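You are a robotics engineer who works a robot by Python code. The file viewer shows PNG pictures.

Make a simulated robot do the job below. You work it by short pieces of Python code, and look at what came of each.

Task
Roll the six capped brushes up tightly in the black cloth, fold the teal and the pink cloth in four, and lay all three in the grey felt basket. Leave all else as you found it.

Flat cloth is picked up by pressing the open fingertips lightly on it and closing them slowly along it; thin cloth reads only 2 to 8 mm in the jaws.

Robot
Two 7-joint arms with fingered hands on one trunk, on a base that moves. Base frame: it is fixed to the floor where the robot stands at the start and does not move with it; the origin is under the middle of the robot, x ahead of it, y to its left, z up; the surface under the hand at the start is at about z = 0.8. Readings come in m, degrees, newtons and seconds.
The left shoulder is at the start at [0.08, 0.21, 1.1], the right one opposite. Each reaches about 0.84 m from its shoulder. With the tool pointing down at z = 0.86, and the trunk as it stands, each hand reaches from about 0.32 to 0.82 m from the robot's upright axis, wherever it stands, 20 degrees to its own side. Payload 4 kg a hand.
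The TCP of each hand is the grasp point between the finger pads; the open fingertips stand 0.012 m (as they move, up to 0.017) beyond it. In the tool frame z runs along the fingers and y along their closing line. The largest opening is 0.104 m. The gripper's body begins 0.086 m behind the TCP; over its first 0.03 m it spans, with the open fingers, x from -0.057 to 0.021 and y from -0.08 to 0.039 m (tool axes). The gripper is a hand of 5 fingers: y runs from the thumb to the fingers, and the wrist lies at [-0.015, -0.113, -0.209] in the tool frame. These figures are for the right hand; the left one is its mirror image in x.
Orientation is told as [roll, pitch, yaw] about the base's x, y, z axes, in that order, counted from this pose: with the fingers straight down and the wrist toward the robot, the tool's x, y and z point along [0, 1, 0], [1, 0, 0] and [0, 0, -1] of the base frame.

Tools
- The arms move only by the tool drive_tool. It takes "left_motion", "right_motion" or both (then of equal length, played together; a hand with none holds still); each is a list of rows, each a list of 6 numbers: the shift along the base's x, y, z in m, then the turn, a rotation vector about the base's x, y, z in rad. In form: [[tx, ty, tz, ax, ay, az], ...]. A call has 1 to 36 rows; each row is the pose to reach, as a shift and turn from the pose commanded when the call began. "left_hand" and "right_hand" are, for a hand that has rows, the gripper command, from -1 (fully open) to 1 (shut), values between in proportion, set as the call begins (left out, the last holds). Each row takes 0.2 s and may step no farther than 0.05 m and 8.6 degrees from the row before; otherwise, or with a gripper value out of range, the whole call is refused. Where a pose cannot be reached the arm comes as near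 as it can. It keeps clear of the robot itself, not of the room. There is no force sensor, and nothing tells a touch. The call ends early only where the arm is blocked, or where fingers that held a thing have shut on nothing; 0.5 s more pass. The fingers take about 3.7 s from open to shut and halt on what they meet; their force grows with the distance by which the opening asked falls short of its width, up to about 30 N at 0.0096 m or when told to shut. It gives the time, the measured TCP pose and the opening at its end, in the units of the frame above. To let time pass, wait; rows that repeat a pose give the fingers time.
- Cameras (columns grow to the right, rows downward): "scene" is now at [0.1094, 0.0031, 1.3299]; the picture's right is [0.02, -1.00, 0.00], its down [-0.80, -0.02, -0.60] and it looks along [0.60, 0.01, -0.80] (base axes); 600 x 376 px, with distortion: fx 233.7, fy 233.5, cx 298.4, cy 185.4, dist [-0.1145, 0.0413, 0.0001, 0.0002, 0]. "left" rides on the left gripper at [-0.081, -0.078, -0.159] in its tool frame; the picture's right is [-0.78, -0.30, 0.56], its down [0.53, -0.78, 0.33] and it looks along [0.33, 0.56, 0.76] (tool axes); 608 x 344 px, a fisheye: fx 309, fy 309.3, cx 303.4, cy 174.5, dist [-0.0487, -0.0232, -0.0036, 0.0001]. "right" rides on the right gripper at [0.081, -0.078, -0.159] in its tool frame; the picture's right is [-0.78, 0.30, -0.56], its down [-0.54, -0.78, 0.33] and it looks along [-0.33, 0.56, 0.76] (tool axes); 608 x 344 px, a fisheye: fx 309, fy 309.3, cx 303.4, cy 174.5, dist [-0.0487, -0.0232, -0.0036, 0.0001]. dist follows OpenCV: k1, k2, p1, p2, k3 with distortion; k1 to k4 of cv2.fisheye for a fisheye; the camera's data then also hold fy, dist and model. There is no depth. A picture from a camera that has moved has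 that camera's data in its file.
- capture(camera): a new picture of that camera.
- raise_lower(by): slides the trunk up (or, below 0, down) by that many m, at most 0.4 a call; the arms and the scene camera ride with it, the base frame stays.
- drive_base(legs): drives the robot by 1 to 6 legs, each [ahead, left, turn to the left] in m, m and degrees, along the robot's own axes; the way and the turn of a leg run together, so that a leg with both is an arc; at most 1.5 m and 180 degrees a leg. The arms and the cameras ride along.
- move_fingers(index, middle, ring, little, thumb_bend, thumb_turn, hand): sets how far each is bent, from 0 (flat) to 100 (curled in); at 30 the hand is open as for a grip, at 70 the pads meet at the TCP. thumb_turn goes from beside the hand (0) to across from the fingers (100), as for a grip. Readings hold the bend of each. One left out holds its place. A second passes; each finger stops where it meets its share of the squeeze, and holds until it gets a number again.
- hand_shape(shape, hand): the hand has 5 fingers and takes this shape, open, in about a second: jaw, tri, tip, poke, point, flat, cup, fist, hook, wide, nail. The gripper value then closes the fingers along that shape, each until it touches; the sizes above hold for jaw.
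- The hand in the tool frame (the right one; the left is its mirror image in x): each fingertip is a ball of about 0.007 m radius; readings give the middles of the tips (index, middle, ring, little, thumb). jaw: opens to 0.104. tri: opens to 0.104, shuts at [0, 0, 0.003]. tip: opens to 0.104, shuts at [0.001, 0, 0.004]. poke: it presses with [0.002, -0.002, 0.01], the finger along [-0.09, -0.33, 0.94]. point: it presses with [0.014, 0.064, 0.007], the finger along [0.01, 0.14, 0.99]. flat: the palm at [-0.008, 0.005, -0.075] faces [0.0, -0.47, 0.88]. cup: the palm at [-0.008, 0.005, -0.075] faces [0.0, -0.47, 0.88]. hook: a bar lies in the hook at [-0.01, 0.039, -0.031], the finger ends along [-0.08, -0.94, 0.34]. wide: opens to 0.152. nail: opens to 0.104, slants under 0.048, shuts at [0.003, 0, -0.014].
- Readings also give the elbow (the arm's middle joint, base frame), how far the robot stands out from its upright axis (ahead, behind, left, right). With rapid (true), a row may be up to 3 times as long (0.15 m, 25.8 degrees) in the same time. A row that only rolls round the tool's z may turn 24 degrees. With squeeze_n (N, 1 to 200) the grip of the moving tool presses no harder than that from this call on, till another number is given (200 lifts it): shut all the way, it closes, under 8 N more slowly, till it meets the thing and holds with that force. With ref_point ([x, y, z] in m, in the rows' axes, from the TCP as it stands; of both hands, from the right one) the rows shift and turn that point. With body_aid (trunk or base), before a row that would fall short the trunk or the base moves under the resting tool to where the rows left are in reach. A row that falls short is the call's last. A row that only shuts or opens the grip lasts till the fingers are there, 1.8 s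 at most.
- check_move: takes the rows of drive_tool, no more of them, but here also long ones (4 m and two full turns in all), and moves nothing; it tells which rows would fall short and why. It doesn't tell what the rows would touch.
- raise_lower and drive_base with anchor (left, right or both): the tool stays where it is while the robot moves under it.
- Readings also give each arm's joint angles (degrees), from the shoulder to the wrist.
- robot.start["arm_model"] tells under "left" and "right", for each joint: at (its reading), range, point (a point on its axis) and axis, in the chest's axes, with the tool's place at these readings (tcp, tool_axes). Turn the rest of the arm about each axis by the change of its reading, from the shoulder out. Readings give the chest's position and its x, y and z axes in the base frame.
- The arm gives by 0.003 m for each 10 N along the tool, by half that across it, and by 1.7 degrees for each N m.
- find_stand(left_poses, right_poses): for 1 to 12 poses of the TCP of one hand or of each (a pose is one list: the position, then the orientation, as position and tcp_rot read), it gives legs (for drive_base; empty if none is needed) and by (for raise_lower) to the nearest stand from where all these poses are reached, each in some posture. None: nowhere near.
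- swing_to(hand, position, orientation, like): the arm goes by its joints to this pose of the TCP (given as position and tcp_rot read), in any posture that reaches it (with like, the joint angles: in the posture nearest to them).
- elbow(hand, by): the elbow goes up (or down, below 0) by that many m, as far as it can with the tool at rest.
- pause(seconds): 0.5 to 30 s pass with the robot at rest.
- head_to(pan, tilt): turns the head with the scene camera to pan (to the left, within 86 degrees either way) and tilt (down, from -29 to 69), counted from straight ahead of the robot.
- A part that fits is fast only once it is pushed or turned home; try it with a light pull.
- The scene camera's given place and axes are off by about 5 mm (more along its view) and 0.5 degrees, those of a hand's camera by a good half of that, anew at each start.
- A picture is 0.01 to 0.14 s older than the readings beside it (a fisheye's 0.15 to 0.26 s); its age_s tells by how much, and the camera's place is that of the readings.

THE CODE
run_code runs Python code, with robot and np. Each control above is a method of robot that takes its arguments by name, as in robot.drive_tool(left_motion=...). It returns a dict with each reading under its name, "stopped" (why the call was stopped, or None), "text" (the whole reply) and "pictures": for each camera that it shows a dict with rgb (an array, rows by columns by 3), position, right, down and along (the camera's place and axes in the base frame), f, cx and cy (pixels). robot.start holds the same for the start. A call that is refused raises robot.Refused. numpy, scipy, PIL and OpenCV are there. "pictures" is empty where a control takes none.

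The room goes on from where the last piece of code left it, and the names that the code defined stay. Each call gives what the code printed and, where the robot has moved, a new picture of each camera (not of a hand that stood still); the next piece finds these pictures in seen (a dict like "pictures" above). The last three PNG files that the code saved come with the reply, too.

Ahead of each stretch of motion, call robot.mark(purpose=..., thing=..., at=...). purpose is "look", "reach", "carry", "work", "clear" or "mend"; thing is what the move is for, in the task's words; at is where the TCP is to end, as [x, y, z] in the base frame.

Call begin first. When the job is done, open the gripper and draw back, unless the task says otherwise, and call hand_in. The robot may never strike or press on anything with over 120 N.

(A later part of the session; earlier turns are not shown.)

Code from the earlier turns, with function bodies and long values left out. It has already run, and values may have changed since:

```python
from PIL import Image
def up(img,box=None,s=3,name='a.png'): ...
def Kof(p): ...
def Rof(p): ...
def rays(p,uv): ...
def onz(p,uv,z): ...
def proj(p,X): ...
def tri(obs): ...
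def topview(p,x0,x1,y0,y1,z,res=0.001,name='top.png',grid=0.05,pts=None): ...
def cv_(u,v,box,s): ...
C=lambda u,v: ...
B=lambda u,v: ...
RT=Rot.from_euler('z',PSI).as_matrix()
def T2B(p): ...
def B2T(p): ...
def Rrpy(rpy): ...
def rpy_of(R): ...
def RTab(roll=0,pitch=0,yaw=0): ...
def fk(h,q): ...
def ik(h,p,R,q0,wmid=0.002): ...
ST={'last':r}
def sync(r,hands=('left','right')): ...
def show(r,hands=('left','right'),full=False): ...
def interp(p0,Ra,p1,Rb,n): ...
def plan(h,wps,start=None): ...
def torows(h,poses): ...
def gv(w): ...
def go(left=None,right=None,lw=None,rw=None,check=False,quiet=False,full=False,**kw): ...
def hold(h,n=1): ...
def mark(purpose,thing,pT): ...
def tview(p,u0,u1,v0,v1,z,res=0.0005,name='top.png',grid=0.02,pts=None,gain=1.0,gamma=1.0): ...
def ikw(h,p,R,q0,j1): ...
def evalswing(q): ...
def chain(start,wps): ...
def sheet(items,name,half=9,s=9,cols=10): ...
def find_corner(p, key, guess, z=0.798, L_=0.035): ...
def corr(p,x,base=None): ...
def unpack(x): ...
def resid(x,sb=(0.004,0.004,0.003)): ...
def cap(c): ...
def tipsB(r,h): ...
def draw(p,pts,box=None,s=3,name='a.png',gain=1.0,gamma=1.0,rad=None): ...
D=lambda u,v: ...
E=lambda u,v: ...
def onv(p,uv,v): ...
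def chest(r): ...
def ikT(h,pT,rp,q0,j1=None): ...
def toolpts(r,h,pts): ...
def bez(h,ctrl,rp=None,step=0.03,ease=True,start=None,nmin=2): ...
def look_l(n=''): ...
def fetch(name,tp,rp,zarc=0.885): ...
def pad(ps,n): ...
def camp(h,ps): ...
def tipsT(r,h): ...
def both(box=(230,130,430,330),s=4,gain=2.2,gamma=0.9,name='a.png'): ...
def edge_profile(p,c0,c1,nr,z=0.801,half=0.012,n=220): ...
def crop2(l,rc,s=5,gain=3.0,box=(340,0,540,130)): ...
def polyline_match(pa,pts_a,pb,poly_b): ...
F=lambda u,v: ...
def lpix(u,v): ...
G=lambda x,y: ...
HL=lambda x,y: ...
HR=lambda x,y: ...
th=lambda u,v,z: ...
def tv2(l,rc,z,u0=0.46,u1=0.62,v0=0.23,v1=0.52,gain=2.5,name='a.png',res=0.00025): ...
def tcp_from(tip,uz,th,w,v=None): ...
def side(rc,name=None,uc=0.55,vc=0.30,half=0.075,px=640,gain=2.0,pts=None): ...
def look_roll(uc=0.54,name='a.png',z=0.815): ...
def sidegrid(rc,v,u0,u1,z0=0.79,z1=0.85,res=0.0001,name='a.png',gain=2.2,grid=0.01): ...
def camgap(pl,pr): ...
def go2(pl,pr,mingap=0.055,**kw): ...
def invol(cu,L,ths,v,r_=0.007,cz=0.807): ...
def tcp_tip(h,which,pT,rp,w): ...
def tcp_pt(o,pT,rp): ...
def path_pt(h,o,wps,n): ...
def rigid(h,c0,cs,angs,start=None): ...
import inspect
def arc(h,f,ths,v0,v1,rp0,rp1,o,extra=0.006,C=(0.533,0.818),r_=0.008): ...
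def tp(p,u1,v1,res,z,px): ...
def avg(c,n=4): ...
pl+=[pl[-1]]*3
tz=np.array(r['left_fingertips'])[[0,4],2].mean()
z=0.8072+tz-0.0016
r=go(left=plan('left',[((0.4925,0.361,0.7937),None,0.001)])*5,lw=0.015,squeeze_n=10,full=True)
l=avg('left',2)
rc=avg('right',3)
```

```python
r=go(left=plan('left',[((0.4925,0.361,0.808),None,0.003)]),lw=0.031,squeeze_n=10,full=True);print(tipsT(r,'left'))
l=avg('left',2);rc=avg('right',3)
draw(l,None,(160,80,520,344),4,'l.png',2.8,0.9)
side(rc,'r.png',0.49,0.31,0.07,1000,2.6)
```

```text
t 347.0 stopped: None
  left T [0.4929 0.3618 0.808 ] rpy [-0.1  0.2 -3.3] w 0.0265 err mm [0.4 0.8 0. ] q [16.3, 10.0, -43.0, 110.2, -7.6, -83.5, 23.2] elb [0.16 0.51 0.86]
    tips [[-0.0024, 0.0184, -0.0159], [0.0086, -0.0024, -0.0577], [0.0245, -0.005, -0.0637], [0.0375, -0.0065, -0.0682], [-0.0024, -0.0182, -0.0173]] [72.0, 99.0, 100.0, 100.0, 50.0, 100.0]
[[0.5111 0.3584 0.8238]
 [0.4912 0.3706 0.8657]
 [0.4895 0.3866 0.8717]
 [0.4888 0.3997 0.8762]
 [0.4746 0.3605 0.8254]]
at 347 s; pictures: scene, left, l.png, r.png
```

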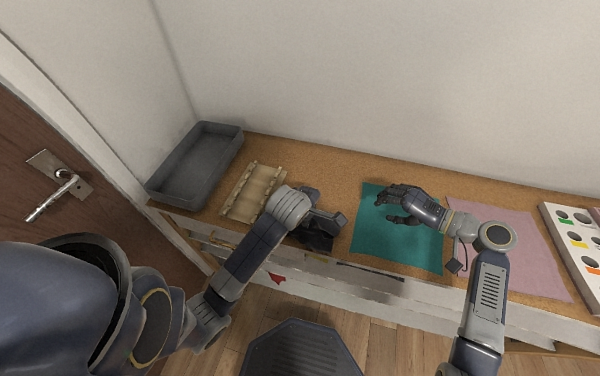

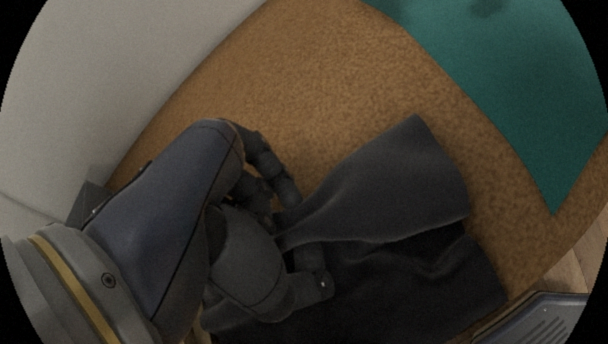

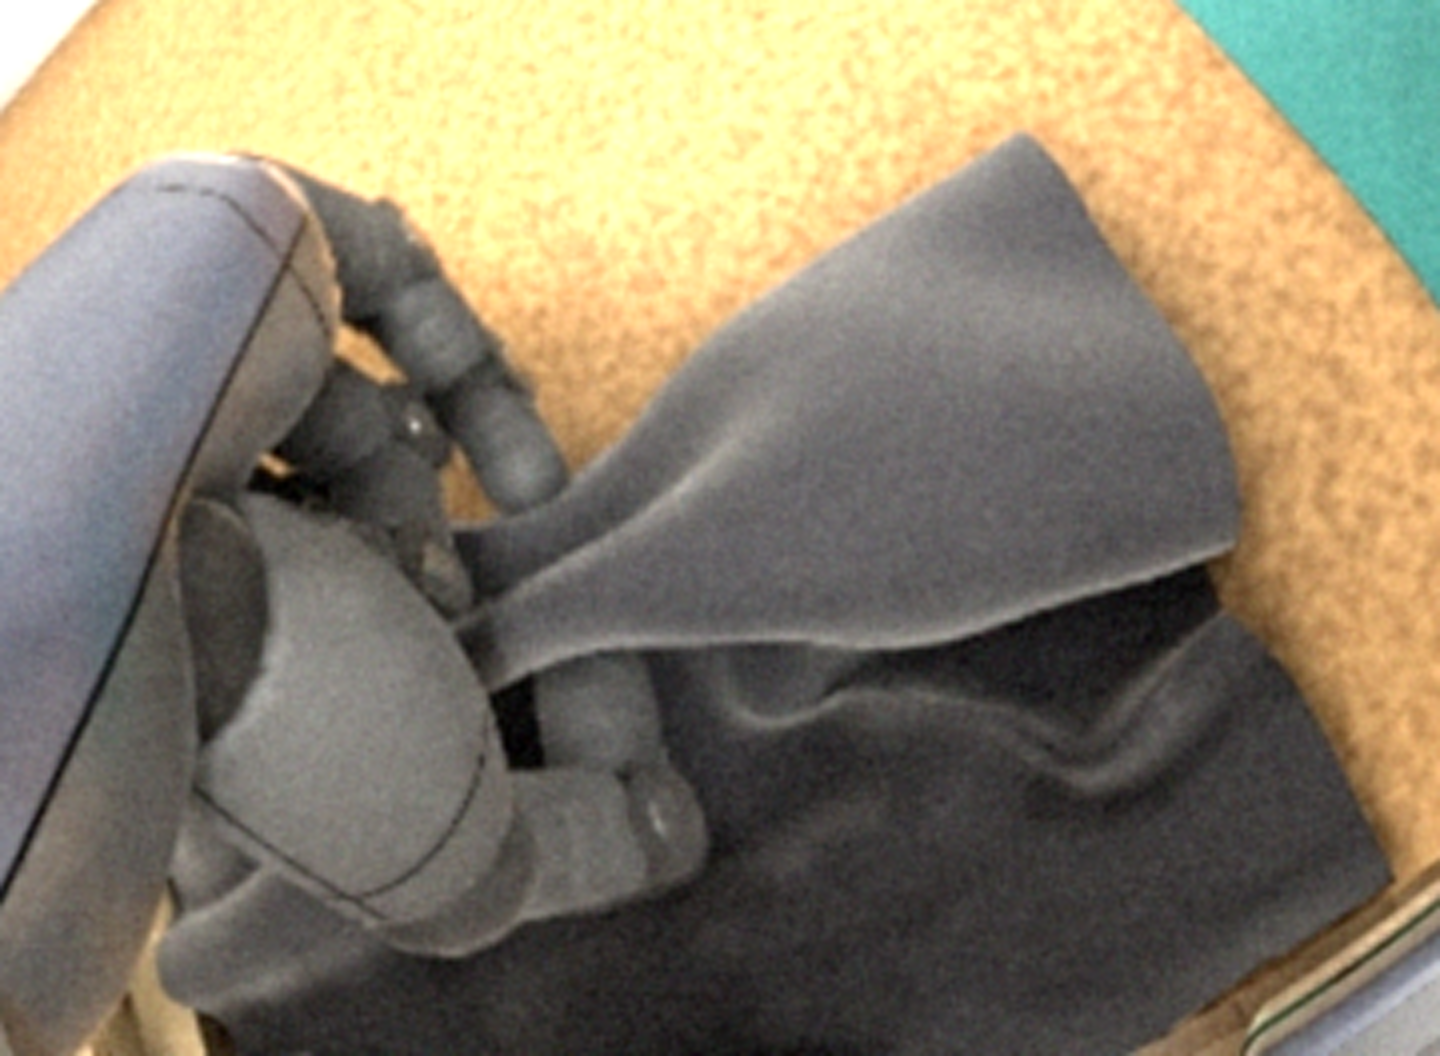

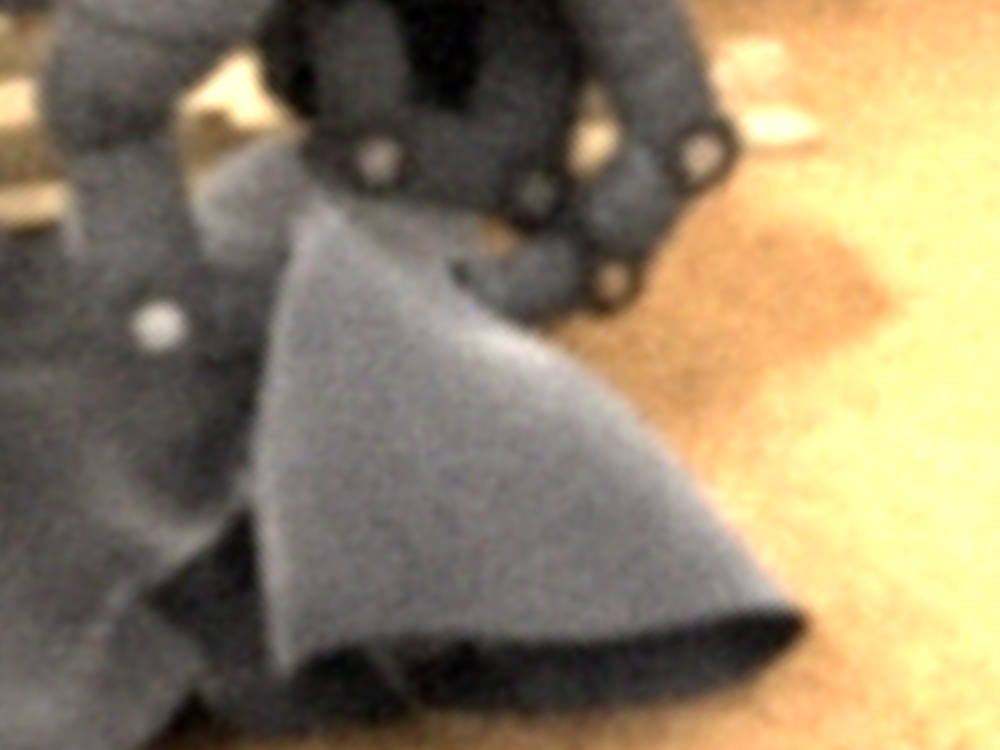

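```python
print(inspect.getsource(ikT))
oML=(0.011,0.059,0.004);oMR=(-0.011,0.059,0.004)
rpL=(-4,13,-93.5);rpR=(4,13,86.5)
for h,o,rp,pts in(('left',oML,rpL,[(0.498,0.463,0.808),(0.64,0.455,0.87)]),('right',oMR,rpR,[(0.489,0.262,0.808),(0.635,0.285,0.87)])):
    for p in pts:
        t=tcp_pt(o,p,rp);print(h,np.round(t,4),ikT(h,t,rp))
    R_=RT.T@RTab(*rp);s=1 if h=='right' else -1
    t=np.array(tcp_pt(o,pts[0],rp))
    for q in([0.006,0.059,0.003],[-0.011,0.059,0.004],[-0.028,0.06,0],[-0.043,0.057,-0.019],[0,-0.06,0.002]):
        print('   ',t+R_@(np.array(q)*[s,1,1]))
```

```text
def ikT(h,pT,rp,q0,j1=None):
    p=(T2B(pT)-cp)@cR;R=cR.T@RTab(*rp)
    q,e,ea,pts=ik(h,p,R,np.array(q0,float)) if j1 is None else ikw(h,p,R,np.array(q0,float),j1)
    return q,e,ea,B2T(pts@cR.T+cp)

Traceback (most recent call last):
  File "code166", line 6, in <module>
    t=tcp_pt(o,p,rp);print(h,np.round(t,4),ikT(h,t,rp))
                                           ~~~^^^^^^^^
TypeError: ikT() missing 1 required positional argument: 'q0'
at 347 s; pictures: none, as the robot has not moved
```

```python
r=ST['last']
for h,o,rp,pts in(('left',oML,rpL,[(0.498,0.463,0.808),(0.64,0.455,0.87)]),('right',oMR,rpR,[(0.489,0.262,0.808),(0.635,0.285,0.87)])):
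    for p in pts:
        t=tcp_pt(o,p,rp);q,e,ea,P=ikT(h,t,rp,r[h+'_joint angles']);print(h,np.round(t,4),np.round(q),round(e,4),round(ea,2),P[3].round(2))
    R_=RT.T@RTab(*rp);s=1 if h=='right' else -1
    t=np.array(tcp_pt(o,pts[0],rp))
    for q in([0.006,0.059,0.003],[-0.011,0.059,0.004],[-0.028,0.06,0],[-0.043,0.057,-0.019],[0,-0.06,0.002]):
        print('   ',t+R_@(np.array(q)*[s,1,1]))
print([j['range'] for j in robot.start['arm_model']['left']['joints']] if 'joints' in robot.start['arm_model']['left'] else robot.start['arm_model']['left'])
```

```text
left [0.4908 0.52   0.8259] [ 56.  72. -92.  83.  96. -80. -68.] 0.0 0.0 [0.27 0.74 1.07]
left [0.6328 0.512  0.8879] [ 28.  81. -78.  40.  99. -91. -81.] 0.0 0.0 [0.37 0.65 1.11]
    [0.4811 0.4635 0.8101]
    [0.498 0.463 0.808]
    [0.5151 0.4603 0.8105]
    [0.5313 0.4582 0.8286]
    [0.4942 0.5788 0.8375]
right [0.4749 0.2063 0.8259] [ 37.  67. -89.  90.  83. -73. -33.] 0.0 0.0 [ 0.34 -0.11  1.04]
right [0.6209 0.2293 0.8879] [ 13.  78. -74.  49.  91. -82. -52.] 0.0 0.0 [ 0.41 -0.02  1.09]
    [0.4722 0.2635 0.8101]
    [0.489 0.262 0.808]
    [0.5063 0.2625 0.8105]
    [0.5226 0.2627 0.8286]
    [0.4711 0.1475 0.8375]
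{'at': [-88.02, -66.57, 140.78, 132.34, 84.35, -110.23, 23.81], 'range': [[-107.0, 107.0], [-66.0, 124.0], [-147.0, 147.0], [2.0, 147.0], [-164.0, 164.0], [-115.0, 115.0], [-172.0, 172.0]], 'point': [[0.0774, 0.2086, 0.0705], [0.0775, 0.2087, 0.0005], [0.0748, 0.2913, -0.0352], [0.0559, 0.4774, -0.1327], [0.094, 0.4234, -0.0603], [0.1916, 0.3469, 0.1017], [0.2339, 0.3472, 0.0459]], 'axis': [[-0.0022, -0.0012, 1.0], [-0.9994, -0.0345, -0.0023], [0.0307, -0.9175, 0.3966], [0.7843, -0.2239, -0.5786], [-0.4787, 0.3749, -0.7939], [-0.3156, -0.9173, -0.2429], [-0.6033, -0.0036, 0.7975]], 'slides': [False, False, False, False, False, False, False], 'tcp': [0.3056, 0.3325, -0.1073], 'tool_axes': [[-0.007, 1.0, -0.0008], [1.0, 0.007, 0.0018], [0.0018, -0.0008, -1.0]]}
at 347 s; pictures: none, as the robot has not moved
```

```python
mark('reach','roll of brushes',tcp_pt(oML,(0.498,0.463,0.845),rpL))
r=go(left=plan('left',[((0.4925,0.361,0.812),None,0.002),((0.4925,0.365,0.858),(0,0,-10),0.016)]),lw=0.06,squeeze_n=30,quiet=True)
r=robot.hand_shape(shape='jaw',hand='left');ST['last']=r
tl=tcp_pt(oML,(0.498,0.463,0.845),rpL);tr=tcp_pt(oMR,(0.489,0.258,0.84),rpR)
pl=bez('left',[(0.4925,0.42,0.895),(tl[0],tl[1],0.895),tl],rpL,step=0.03)
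pr=bez('right',[(0.50,0.18,0.885),(tr[0],tr[1],0.88),tr],rpR,step=0.03,nmin=len(pl))
r=go2(pl,pr,lw=0.104,rw=0.104,full=True)
print(tipsT(r,'left'));print(tipsT(r,'right'))
l=avg('left',2);rc=avg('right',2)
tview(l,0.38,0.58,0.23,0.52,0.81,0.0003,'a.png',0.02,gain=2.6)
tview(rc,0.38,0.58,0.23,0.52,0.81,0.0003,'b.png',0.02,gain=2.6)
```

```text
cam gap 0.260 14 14 every row is in reach
t 353.9 stopped: None
  left T [0.4915 0.5206 0.8629] rpy [ -4.2  13.1 -93.6] w 0.097 err mm [ 0.7  0.7 -0. ] q [47.2, 51.3, -55.9, 85.1, 69.9, -108.7, -67.2] elb [0.26 0.67 0.96]
    tips [[-0.0058, 0.0591, 0.0032], [0.0106, 0.0588, 0.0039], [0.0278, 0.0592, 0.0001], [0.043, 0.0559, -0.018], [0.0, -0.0588, 0.0021]] [30.0, 30.0, 30.0, 32.0, 33.0, 97.0]
  right T [0.4756 0.2019 0.8581] rpy [ 3.7 12.9 86.6] w 0.0991 err mm [ 0.7 -0.4  0.2] q [29.6, 47.0, -58.8, 93.3, 62.8, -98.7, -38.5] elb [ 0.3  -0.05  0.95]
    tips [[0.006, 0.0591, 0.0022], [-0.0122, 0.0589, 0.0037], [-0.0279, 0.0604, 0.0001], [-0.0428, 0.0567, -0.0189], [0.0012, -0.0585, 0.0017]] [30.0, 30.0, 30.0, 30.0, 33.0, 97.0]
[[0.4819 0.4642 0.8468]
 [0.4983 0.4639 0.845 ]
 [0.5156 0.4618 0.8474]
 [0.532  0.4602 0.8646]
 [0.495  0.5783 0.8742]]
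[[0.4729 0.2594 0.8431]
 [0.4908 0.2575 0.8406]
 [0.5068 0.2586 0.8428]
 [0.5229 0.2581 0.8611]
 [0.4709 0.1447 0.8696]]
at 354 s; pictures: scene, right, left, a.png, b.png
```

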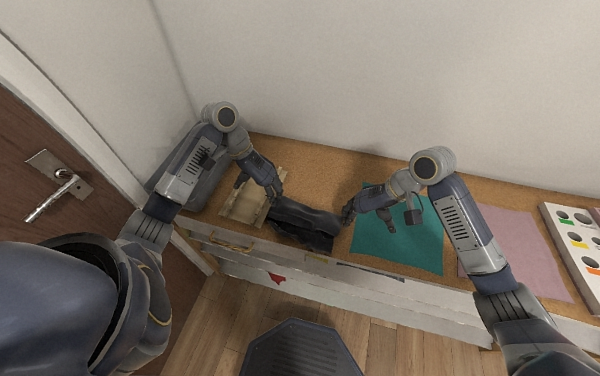

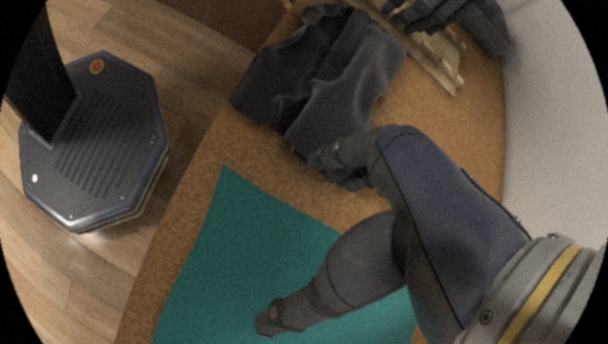

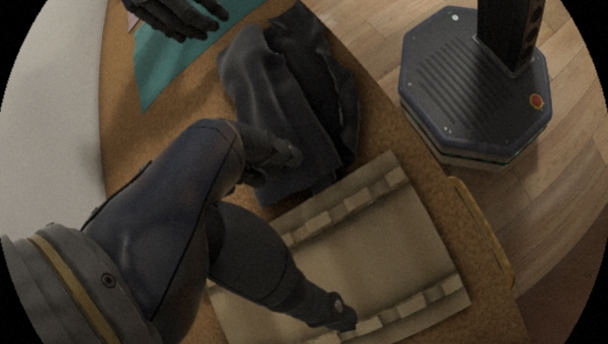

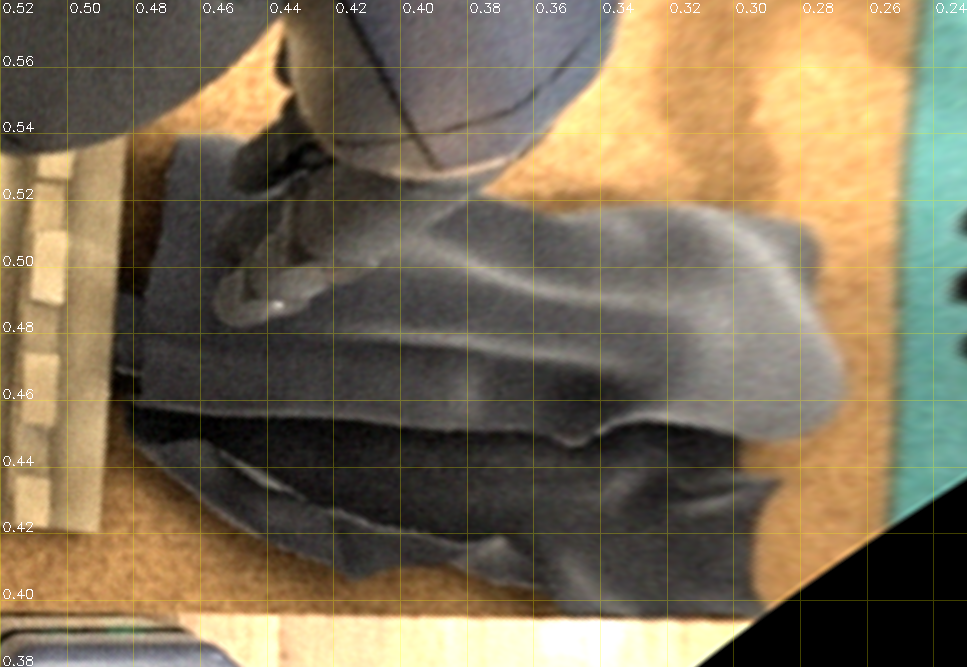

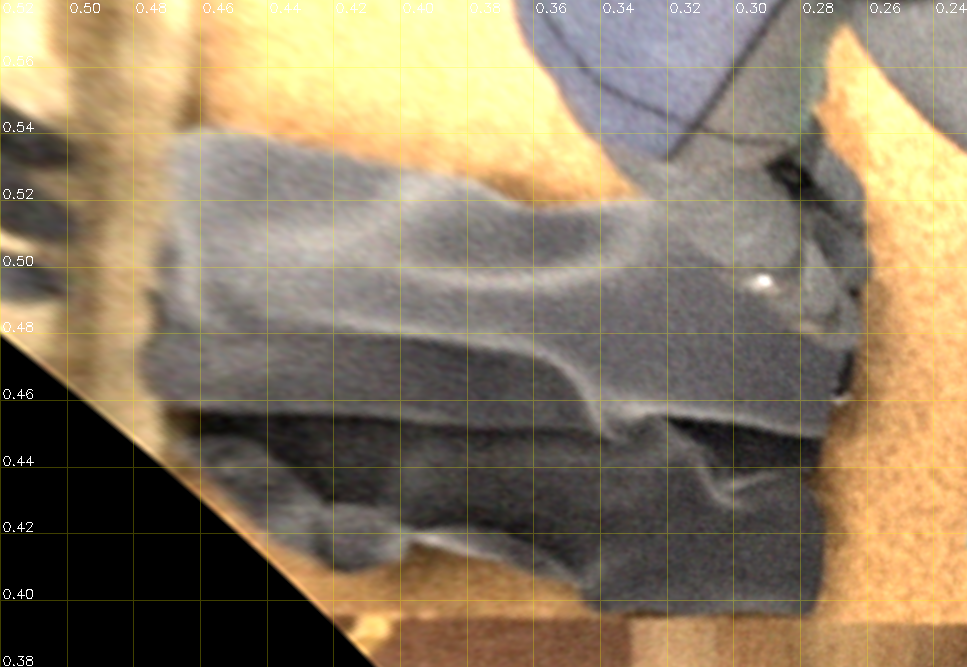

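```python
tl=tcp_pt(oML,(0.500,0.4635,0.8085),rpL);tr=tcp_pt(oMR,(0.4885,0.259,0.8075),rpR)
mark('reach','roll of brushes',tl)
pl=plan('left',[(tcp_pt(oML,(0.500,0.4635,0.818),rpL),None,0.012),(tl,None,0.005)])
pr=plan('right',[(tcp_pt(oMR,(0.4885,0.259,0.817),rpR),None,0.012),(tr,None,0.005)])
r=go2(pl,pr)
print(tipsT(r,'left'));print(tipsT(r,'right'))
l=avg('left',2);rc=avg('right',2);sc=avg('scene',2)
a=draw(l,None,(200,0,420,230),4,None,2.8,0.9);b=draw(rc,None,(200,0,420,230),4,None,2.6,0.9);Image.fromarray(np.hstack([a,b])).save('a.png')
draw(sc,None,(245,170,375,260),10,'c.png',2.0,0.9)
```

```text
cam gap 0.396 5 4 every row is in reach
t 355.8 stopped: None
  left T [0.4932 0.5204 0.8258] rpy [ -4.2  13.  -93.6] w 0.097 err mm [ 0.4 -0.  -0.6] q [49.6, 49.7, -62.0, 82.5, 69.2, -102.7, -70.3] elb [0.25 0.67 0.96]
  right T [0.4754 0.2029 0.8261] rpy [ 3.6 12.8 86.6] w 0.0991 err mm [ 1.  -0.4  0.7] q [30.9, 43.3, -61.3, 91.5, 59.6, -95.2, -41.7] elb [ 0.29 -0.05  0.94]
[[0.4836 0.464  0.8098]
 [0.4999 0.4637 0.808 ]
 [0.5172 0.4616 0.8104]
 [0.5336 0.46   0.8276]
 [0.4966 0.5781 0.837 ]]
[[0.4726 0.2604 0.8112]
 [0.4906 0.2586 0.8087]
 [0.5066 0.2596 0.8109]
 [0.5227 0.2591 0.8293]
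 [0.4707 0.1457 0.8375]]
at 356 s; pictures: scene, right, left, a.png, c.png
```

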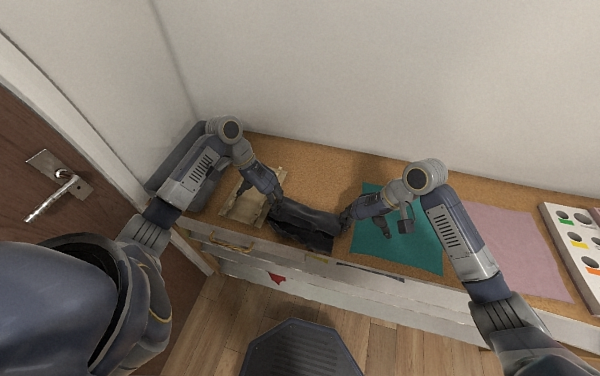

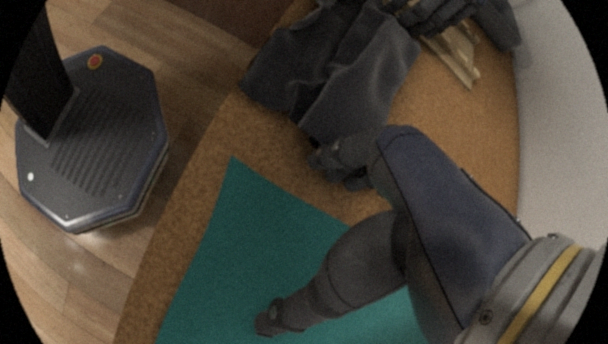

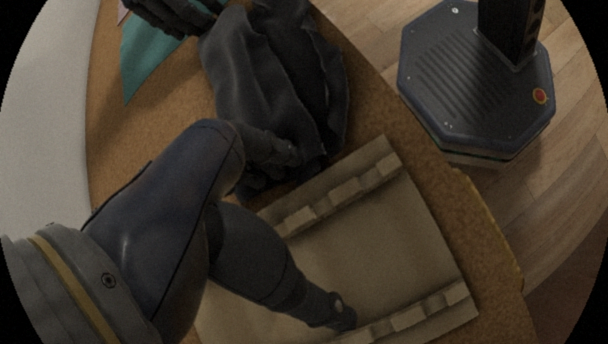

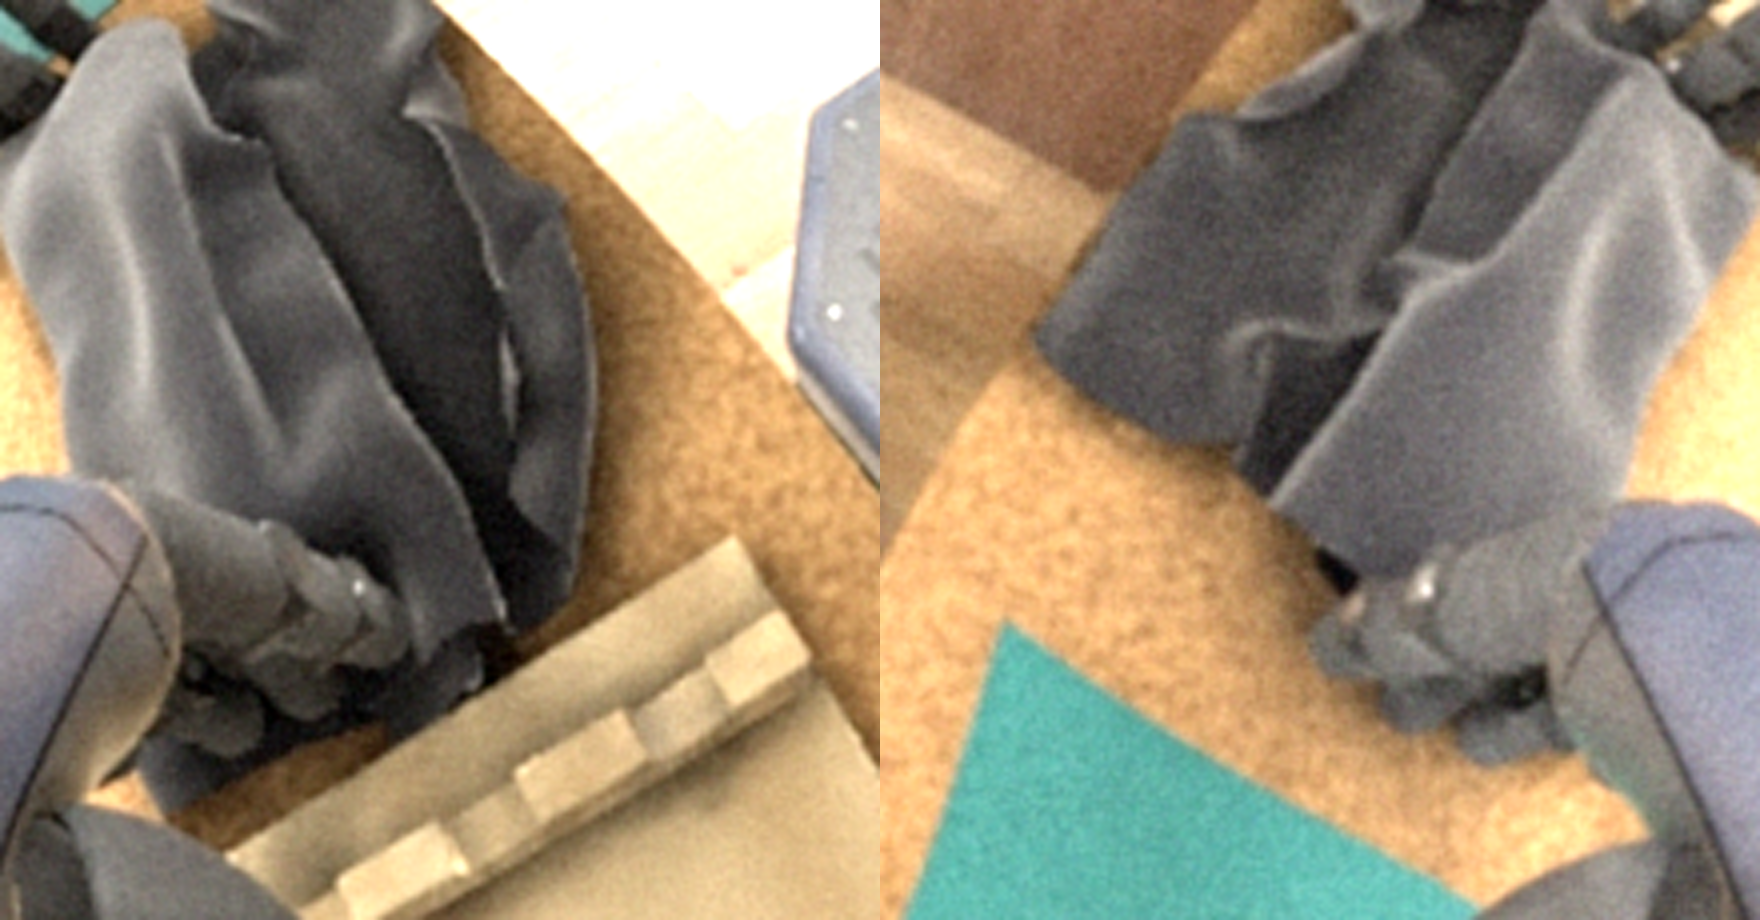

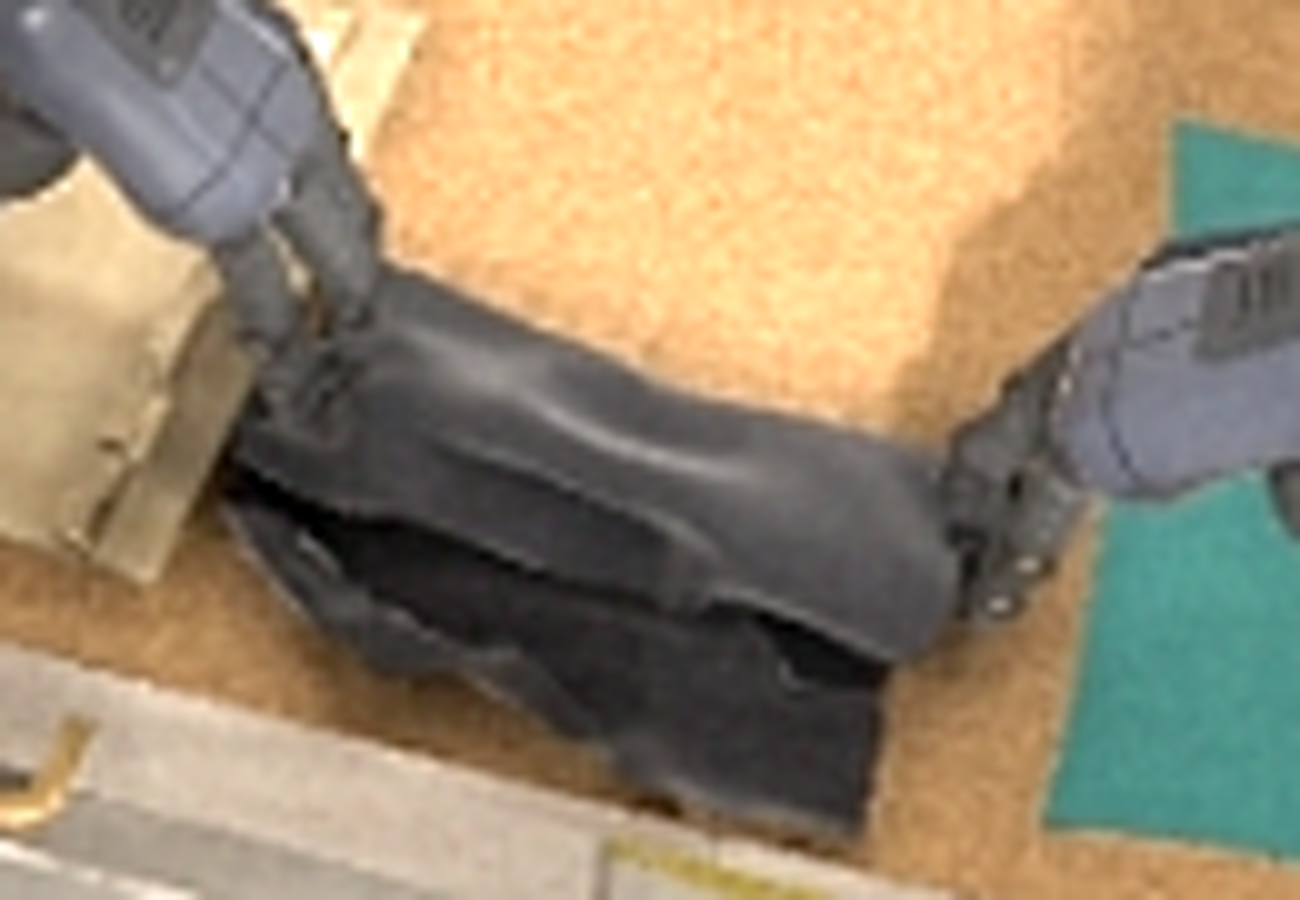

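```python
def ends(pL,pR,n=1,dp=0):
    a=plan('left',[(tcp_pt(oML,pL,rpL),rpL,1,n)]);b=plan('right',[(tcp_pt(oMR,pR,rpR),rpR,1,n)]);return a,b
def endstate(r):
    a,b=tipsT(r,'left'),tipsT(r,'right')
    print('gaps',np.round(np.linalg.norm(a[:3]-b[:3],axis=1),4),'L',a[1],'R',b[1],'tip y',np.array(r['left_fingertips'])[:3,1],np.array(r['right_fingertips'])[:3,1])
mark('work','roll of brushes',tcp_pt(oML,(0.4995,0.453,0.8085),rpL))
pl,pr=ends((0.4995,0.453,0.8087),(0.490,0.282,0.8072),5)
r=go2(pl,pr);endstate(r)
l=avg('left',2);rc=avg('right',2);sc=avg('scene',2)
a=draw(l,None,(200,0,420,230),4,None,2.8,0.9);b=draw(rc,None,(200,0,420,230),4,None,2.6,0.9);Image.fromarray(np.hstack([a,b])).save('a.png')
```

```text
cam gap 0.362 5 5 every row is in reach
t 357.9 stopped: None
  left T [0.4927 0.5106 0.8266] rpy [ -4.1  13.1 -93.5] w 0.0975 err mm [ 0.4  0.6 -0. ] q [48.6, 49.4, -62.1, 83.3, 68.9, -102.4, -68.7] elb [0.26 0.67 0.96]
  right T [0.4769 0.2247 0.826 ] rpy [ 3.6 12.8 86.4] w 0.0985 err mm [ 1.  -1.7  0.9] q [26.8, 44.1, -60.9, 90.0, 59.0, -93.7, -39.2] elb [ 0.3  -0.04  0.94]
gaps [0.1728 0.1764 0.1763] L [0.4995 0.4539 0.8087] R [0.4905 0.2777 0.8077] tip y [0.0582 0.0588 0.0571] [0.0591 0.0565 0.0571]
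at 359 s; pictures: scene, right, left, a.png
```

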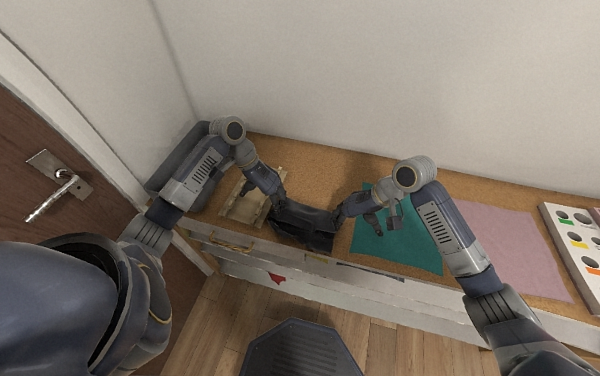

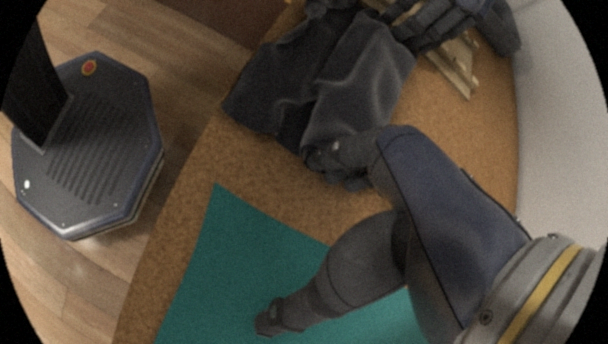

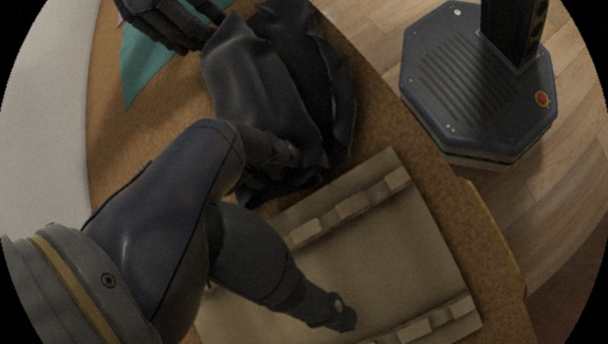

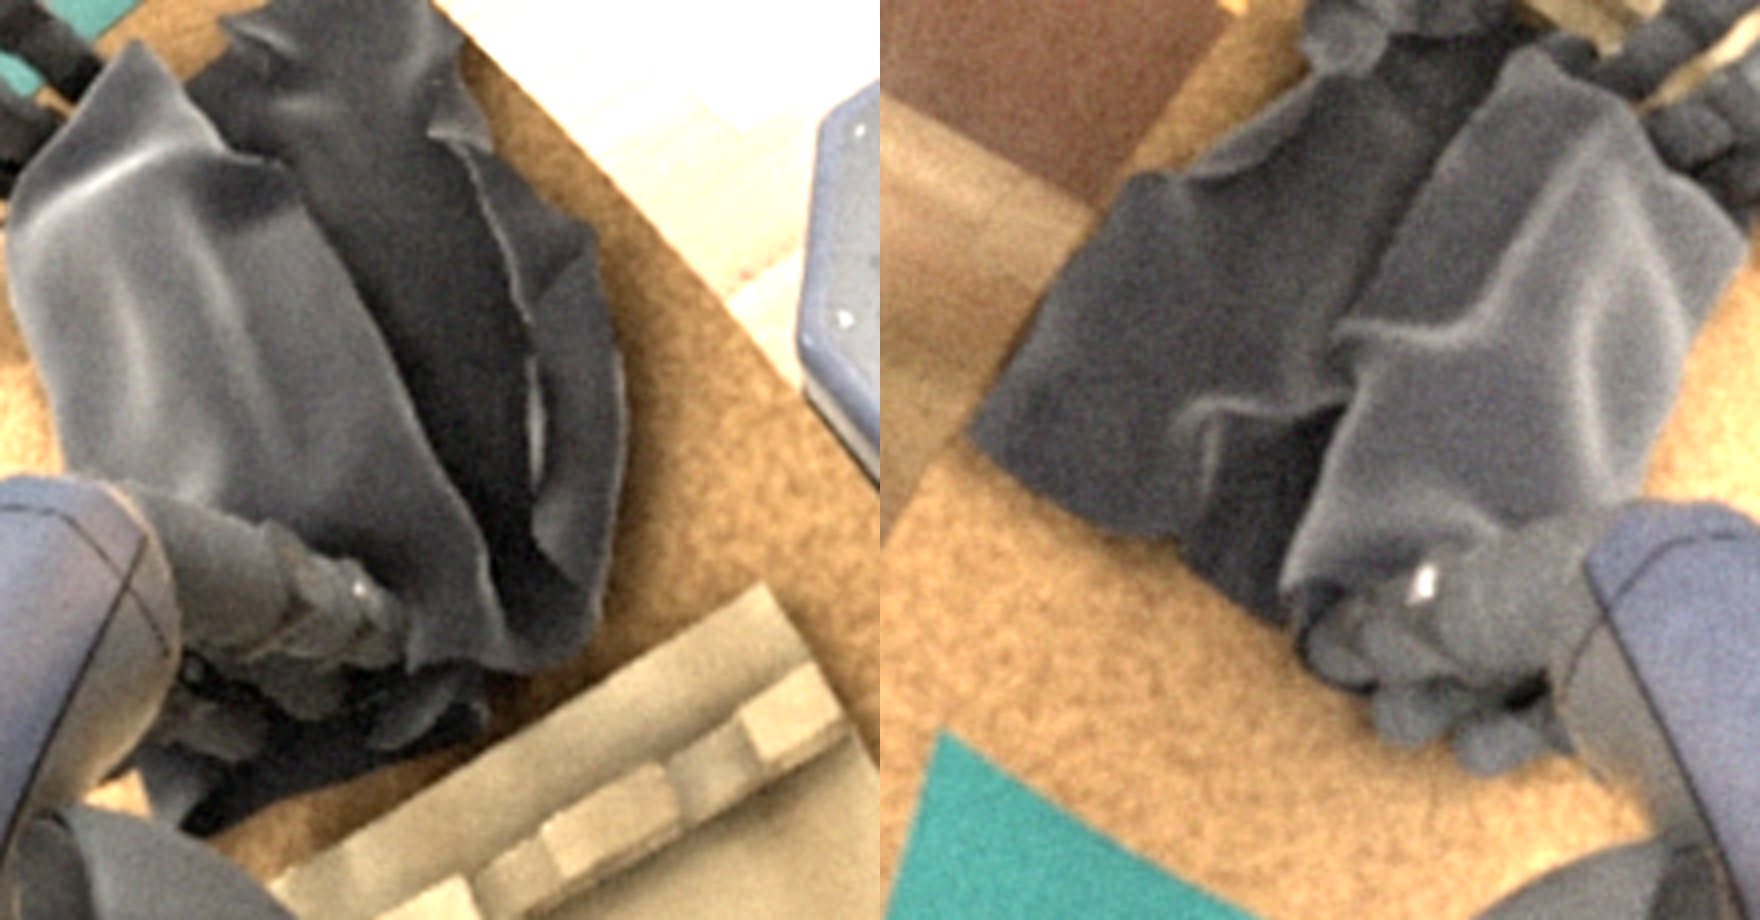

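```python
pl,pr=ends((0.4995,0.451,0.8090),(0.490,0.284,0.8080),2)
r=go2(pl,pr,full=True);endstate(r)
```

```text
cam gap 0.358 2 2 every row is in reach
t 360.9 stopped: None
  left T [0.4929 0.51   0.8273] rpy [ -4.1  13.1 -93.3] w 0.1028 err mm [0.7 2.1 0.4] q [48.4, 49.4, -61.9, 83.3, 68.8, -102.4, -68.5] elb [0.26 0.67 0.96]
    tips [[-0.0057, 0.057, 0.0032], [0.0109, 0.0579, 0.004], [0.0264, 0.0588, -0.0004], [0.043, 0.0559, -0.018], [0.0, -0.0588, 0.0021]] [31.0, 31.0, 31.0, 31.0, 30.0, 97.0]
  right T [0.4768 0.2261 0.8264] rpy [ 3.6 12.9 86.3] w 0.0992 err mm [ 0.9 -2.3  0.5] q [26.5, 44.1, -60.8, 90.0, 58.9, -93.7, -38.8] elb [ 0.3  -0.03  0.94]
    tips [[0.006, 0.0591, 0.0022], [-0.0113, 0.0577, 0.0037], [-0.027, 0.0605, 0.0007], [-0.0428, 0.0567, -0.0189], [0.0012, -0.0585, 0.0017]] [30.0, 31.0, 30.0, 30.0, 33.0, 97.0]
gaps [0.1723 0.1739 0.1693] L [0.5003 0.4542 0.8095] R [0.4914 0.2805 0.8092] tip y [0.057  0.0579 0.0588] [0.0591 0.0577 0.0605]
at 361 s; pictures: scene, left
```

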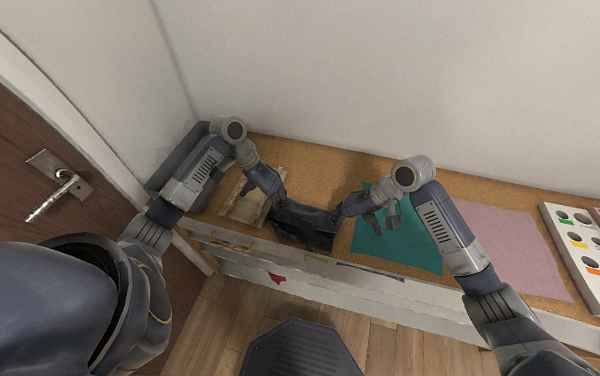

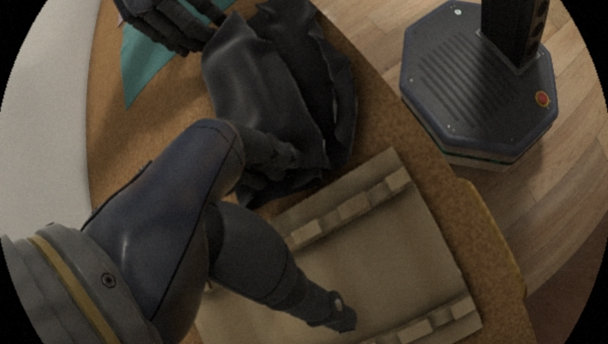

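```python
mark('carry','roll of brushes',tcp_pt(oML,(0.5045,0.451,0.824),rpL))
pl,pr=ends((0.5045,0.451,0.824),(0.495,0.284,0.823),4)
r=go2(pl,pr,full=True);endstate(r)
l=avg('left',2);rc=avg('right',2);sc=avg('scene',3)
a=draw(l,None,(200,0,420,230),4,None,2.8,0.9);b=draw(rc,None,(200,0,420,230),4,None,2.6,0.9);Image.fromarray(np.hstack([a,b])).save('a.png')
draw(sc,None,(245,170,375,260),10,'c.png',2.0,0.9)
```

```text
cam gap 0.358 4 4 every row is in reach
t 362.2 stopped: None
  left T [0.4981 0.5082 0.8416] rpy [ -4.2  13.1 -93.6] w 0.1036 err mm [ 0.8  0.2 -0.3] q [46.9, 51.3, -60.5, 83.0, 70.3, -103.6, -67.3] elb [0.27 0.67 0.97]
    tips [[-0.0064, 0.0574, 0.0032], [0.0117, 0.0589, 0.0044], [0.0285, 0.0605, 0.0004], [0.043, 0.0559, -0.018], [0.0, -0.0588, 0.0021]] [30.0, 30.0, 30.0, 31.0, 30.0, 97.0]
  right T [0.4815 0.2279 0.8413] rpy [ 3.7 12.9 86.6] w 0.104 err mm [ 0.6 -0.5  0.4] q [25.1, 46.3, -59.3, 89.7, 60.6, -95.1, -37.9] elb [ 0.31 -0.03  0.95]
    tips [[0.006, 0.0591, 0.0022], [-0.011, 0.06, 0.004], [-0.0276, 0.06, -0.0008], [-0.0428, 0.0567, -0.0189], [0.0012, -0.0585, 0.0017]] [30.0, 29.0, 30.0, 30.0, 30.0, 97.0]
gaps [0.1683 0.1671 0.1641] L [0.5059 0.4514 0.8231] R [0.4956 0.2846 0.8233] tip y [0.0574 0.0589 0.0605] [0.0591 0.06   0.06  ]
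at 362 s; pictures: scene, right, left, a.png, c.png
```

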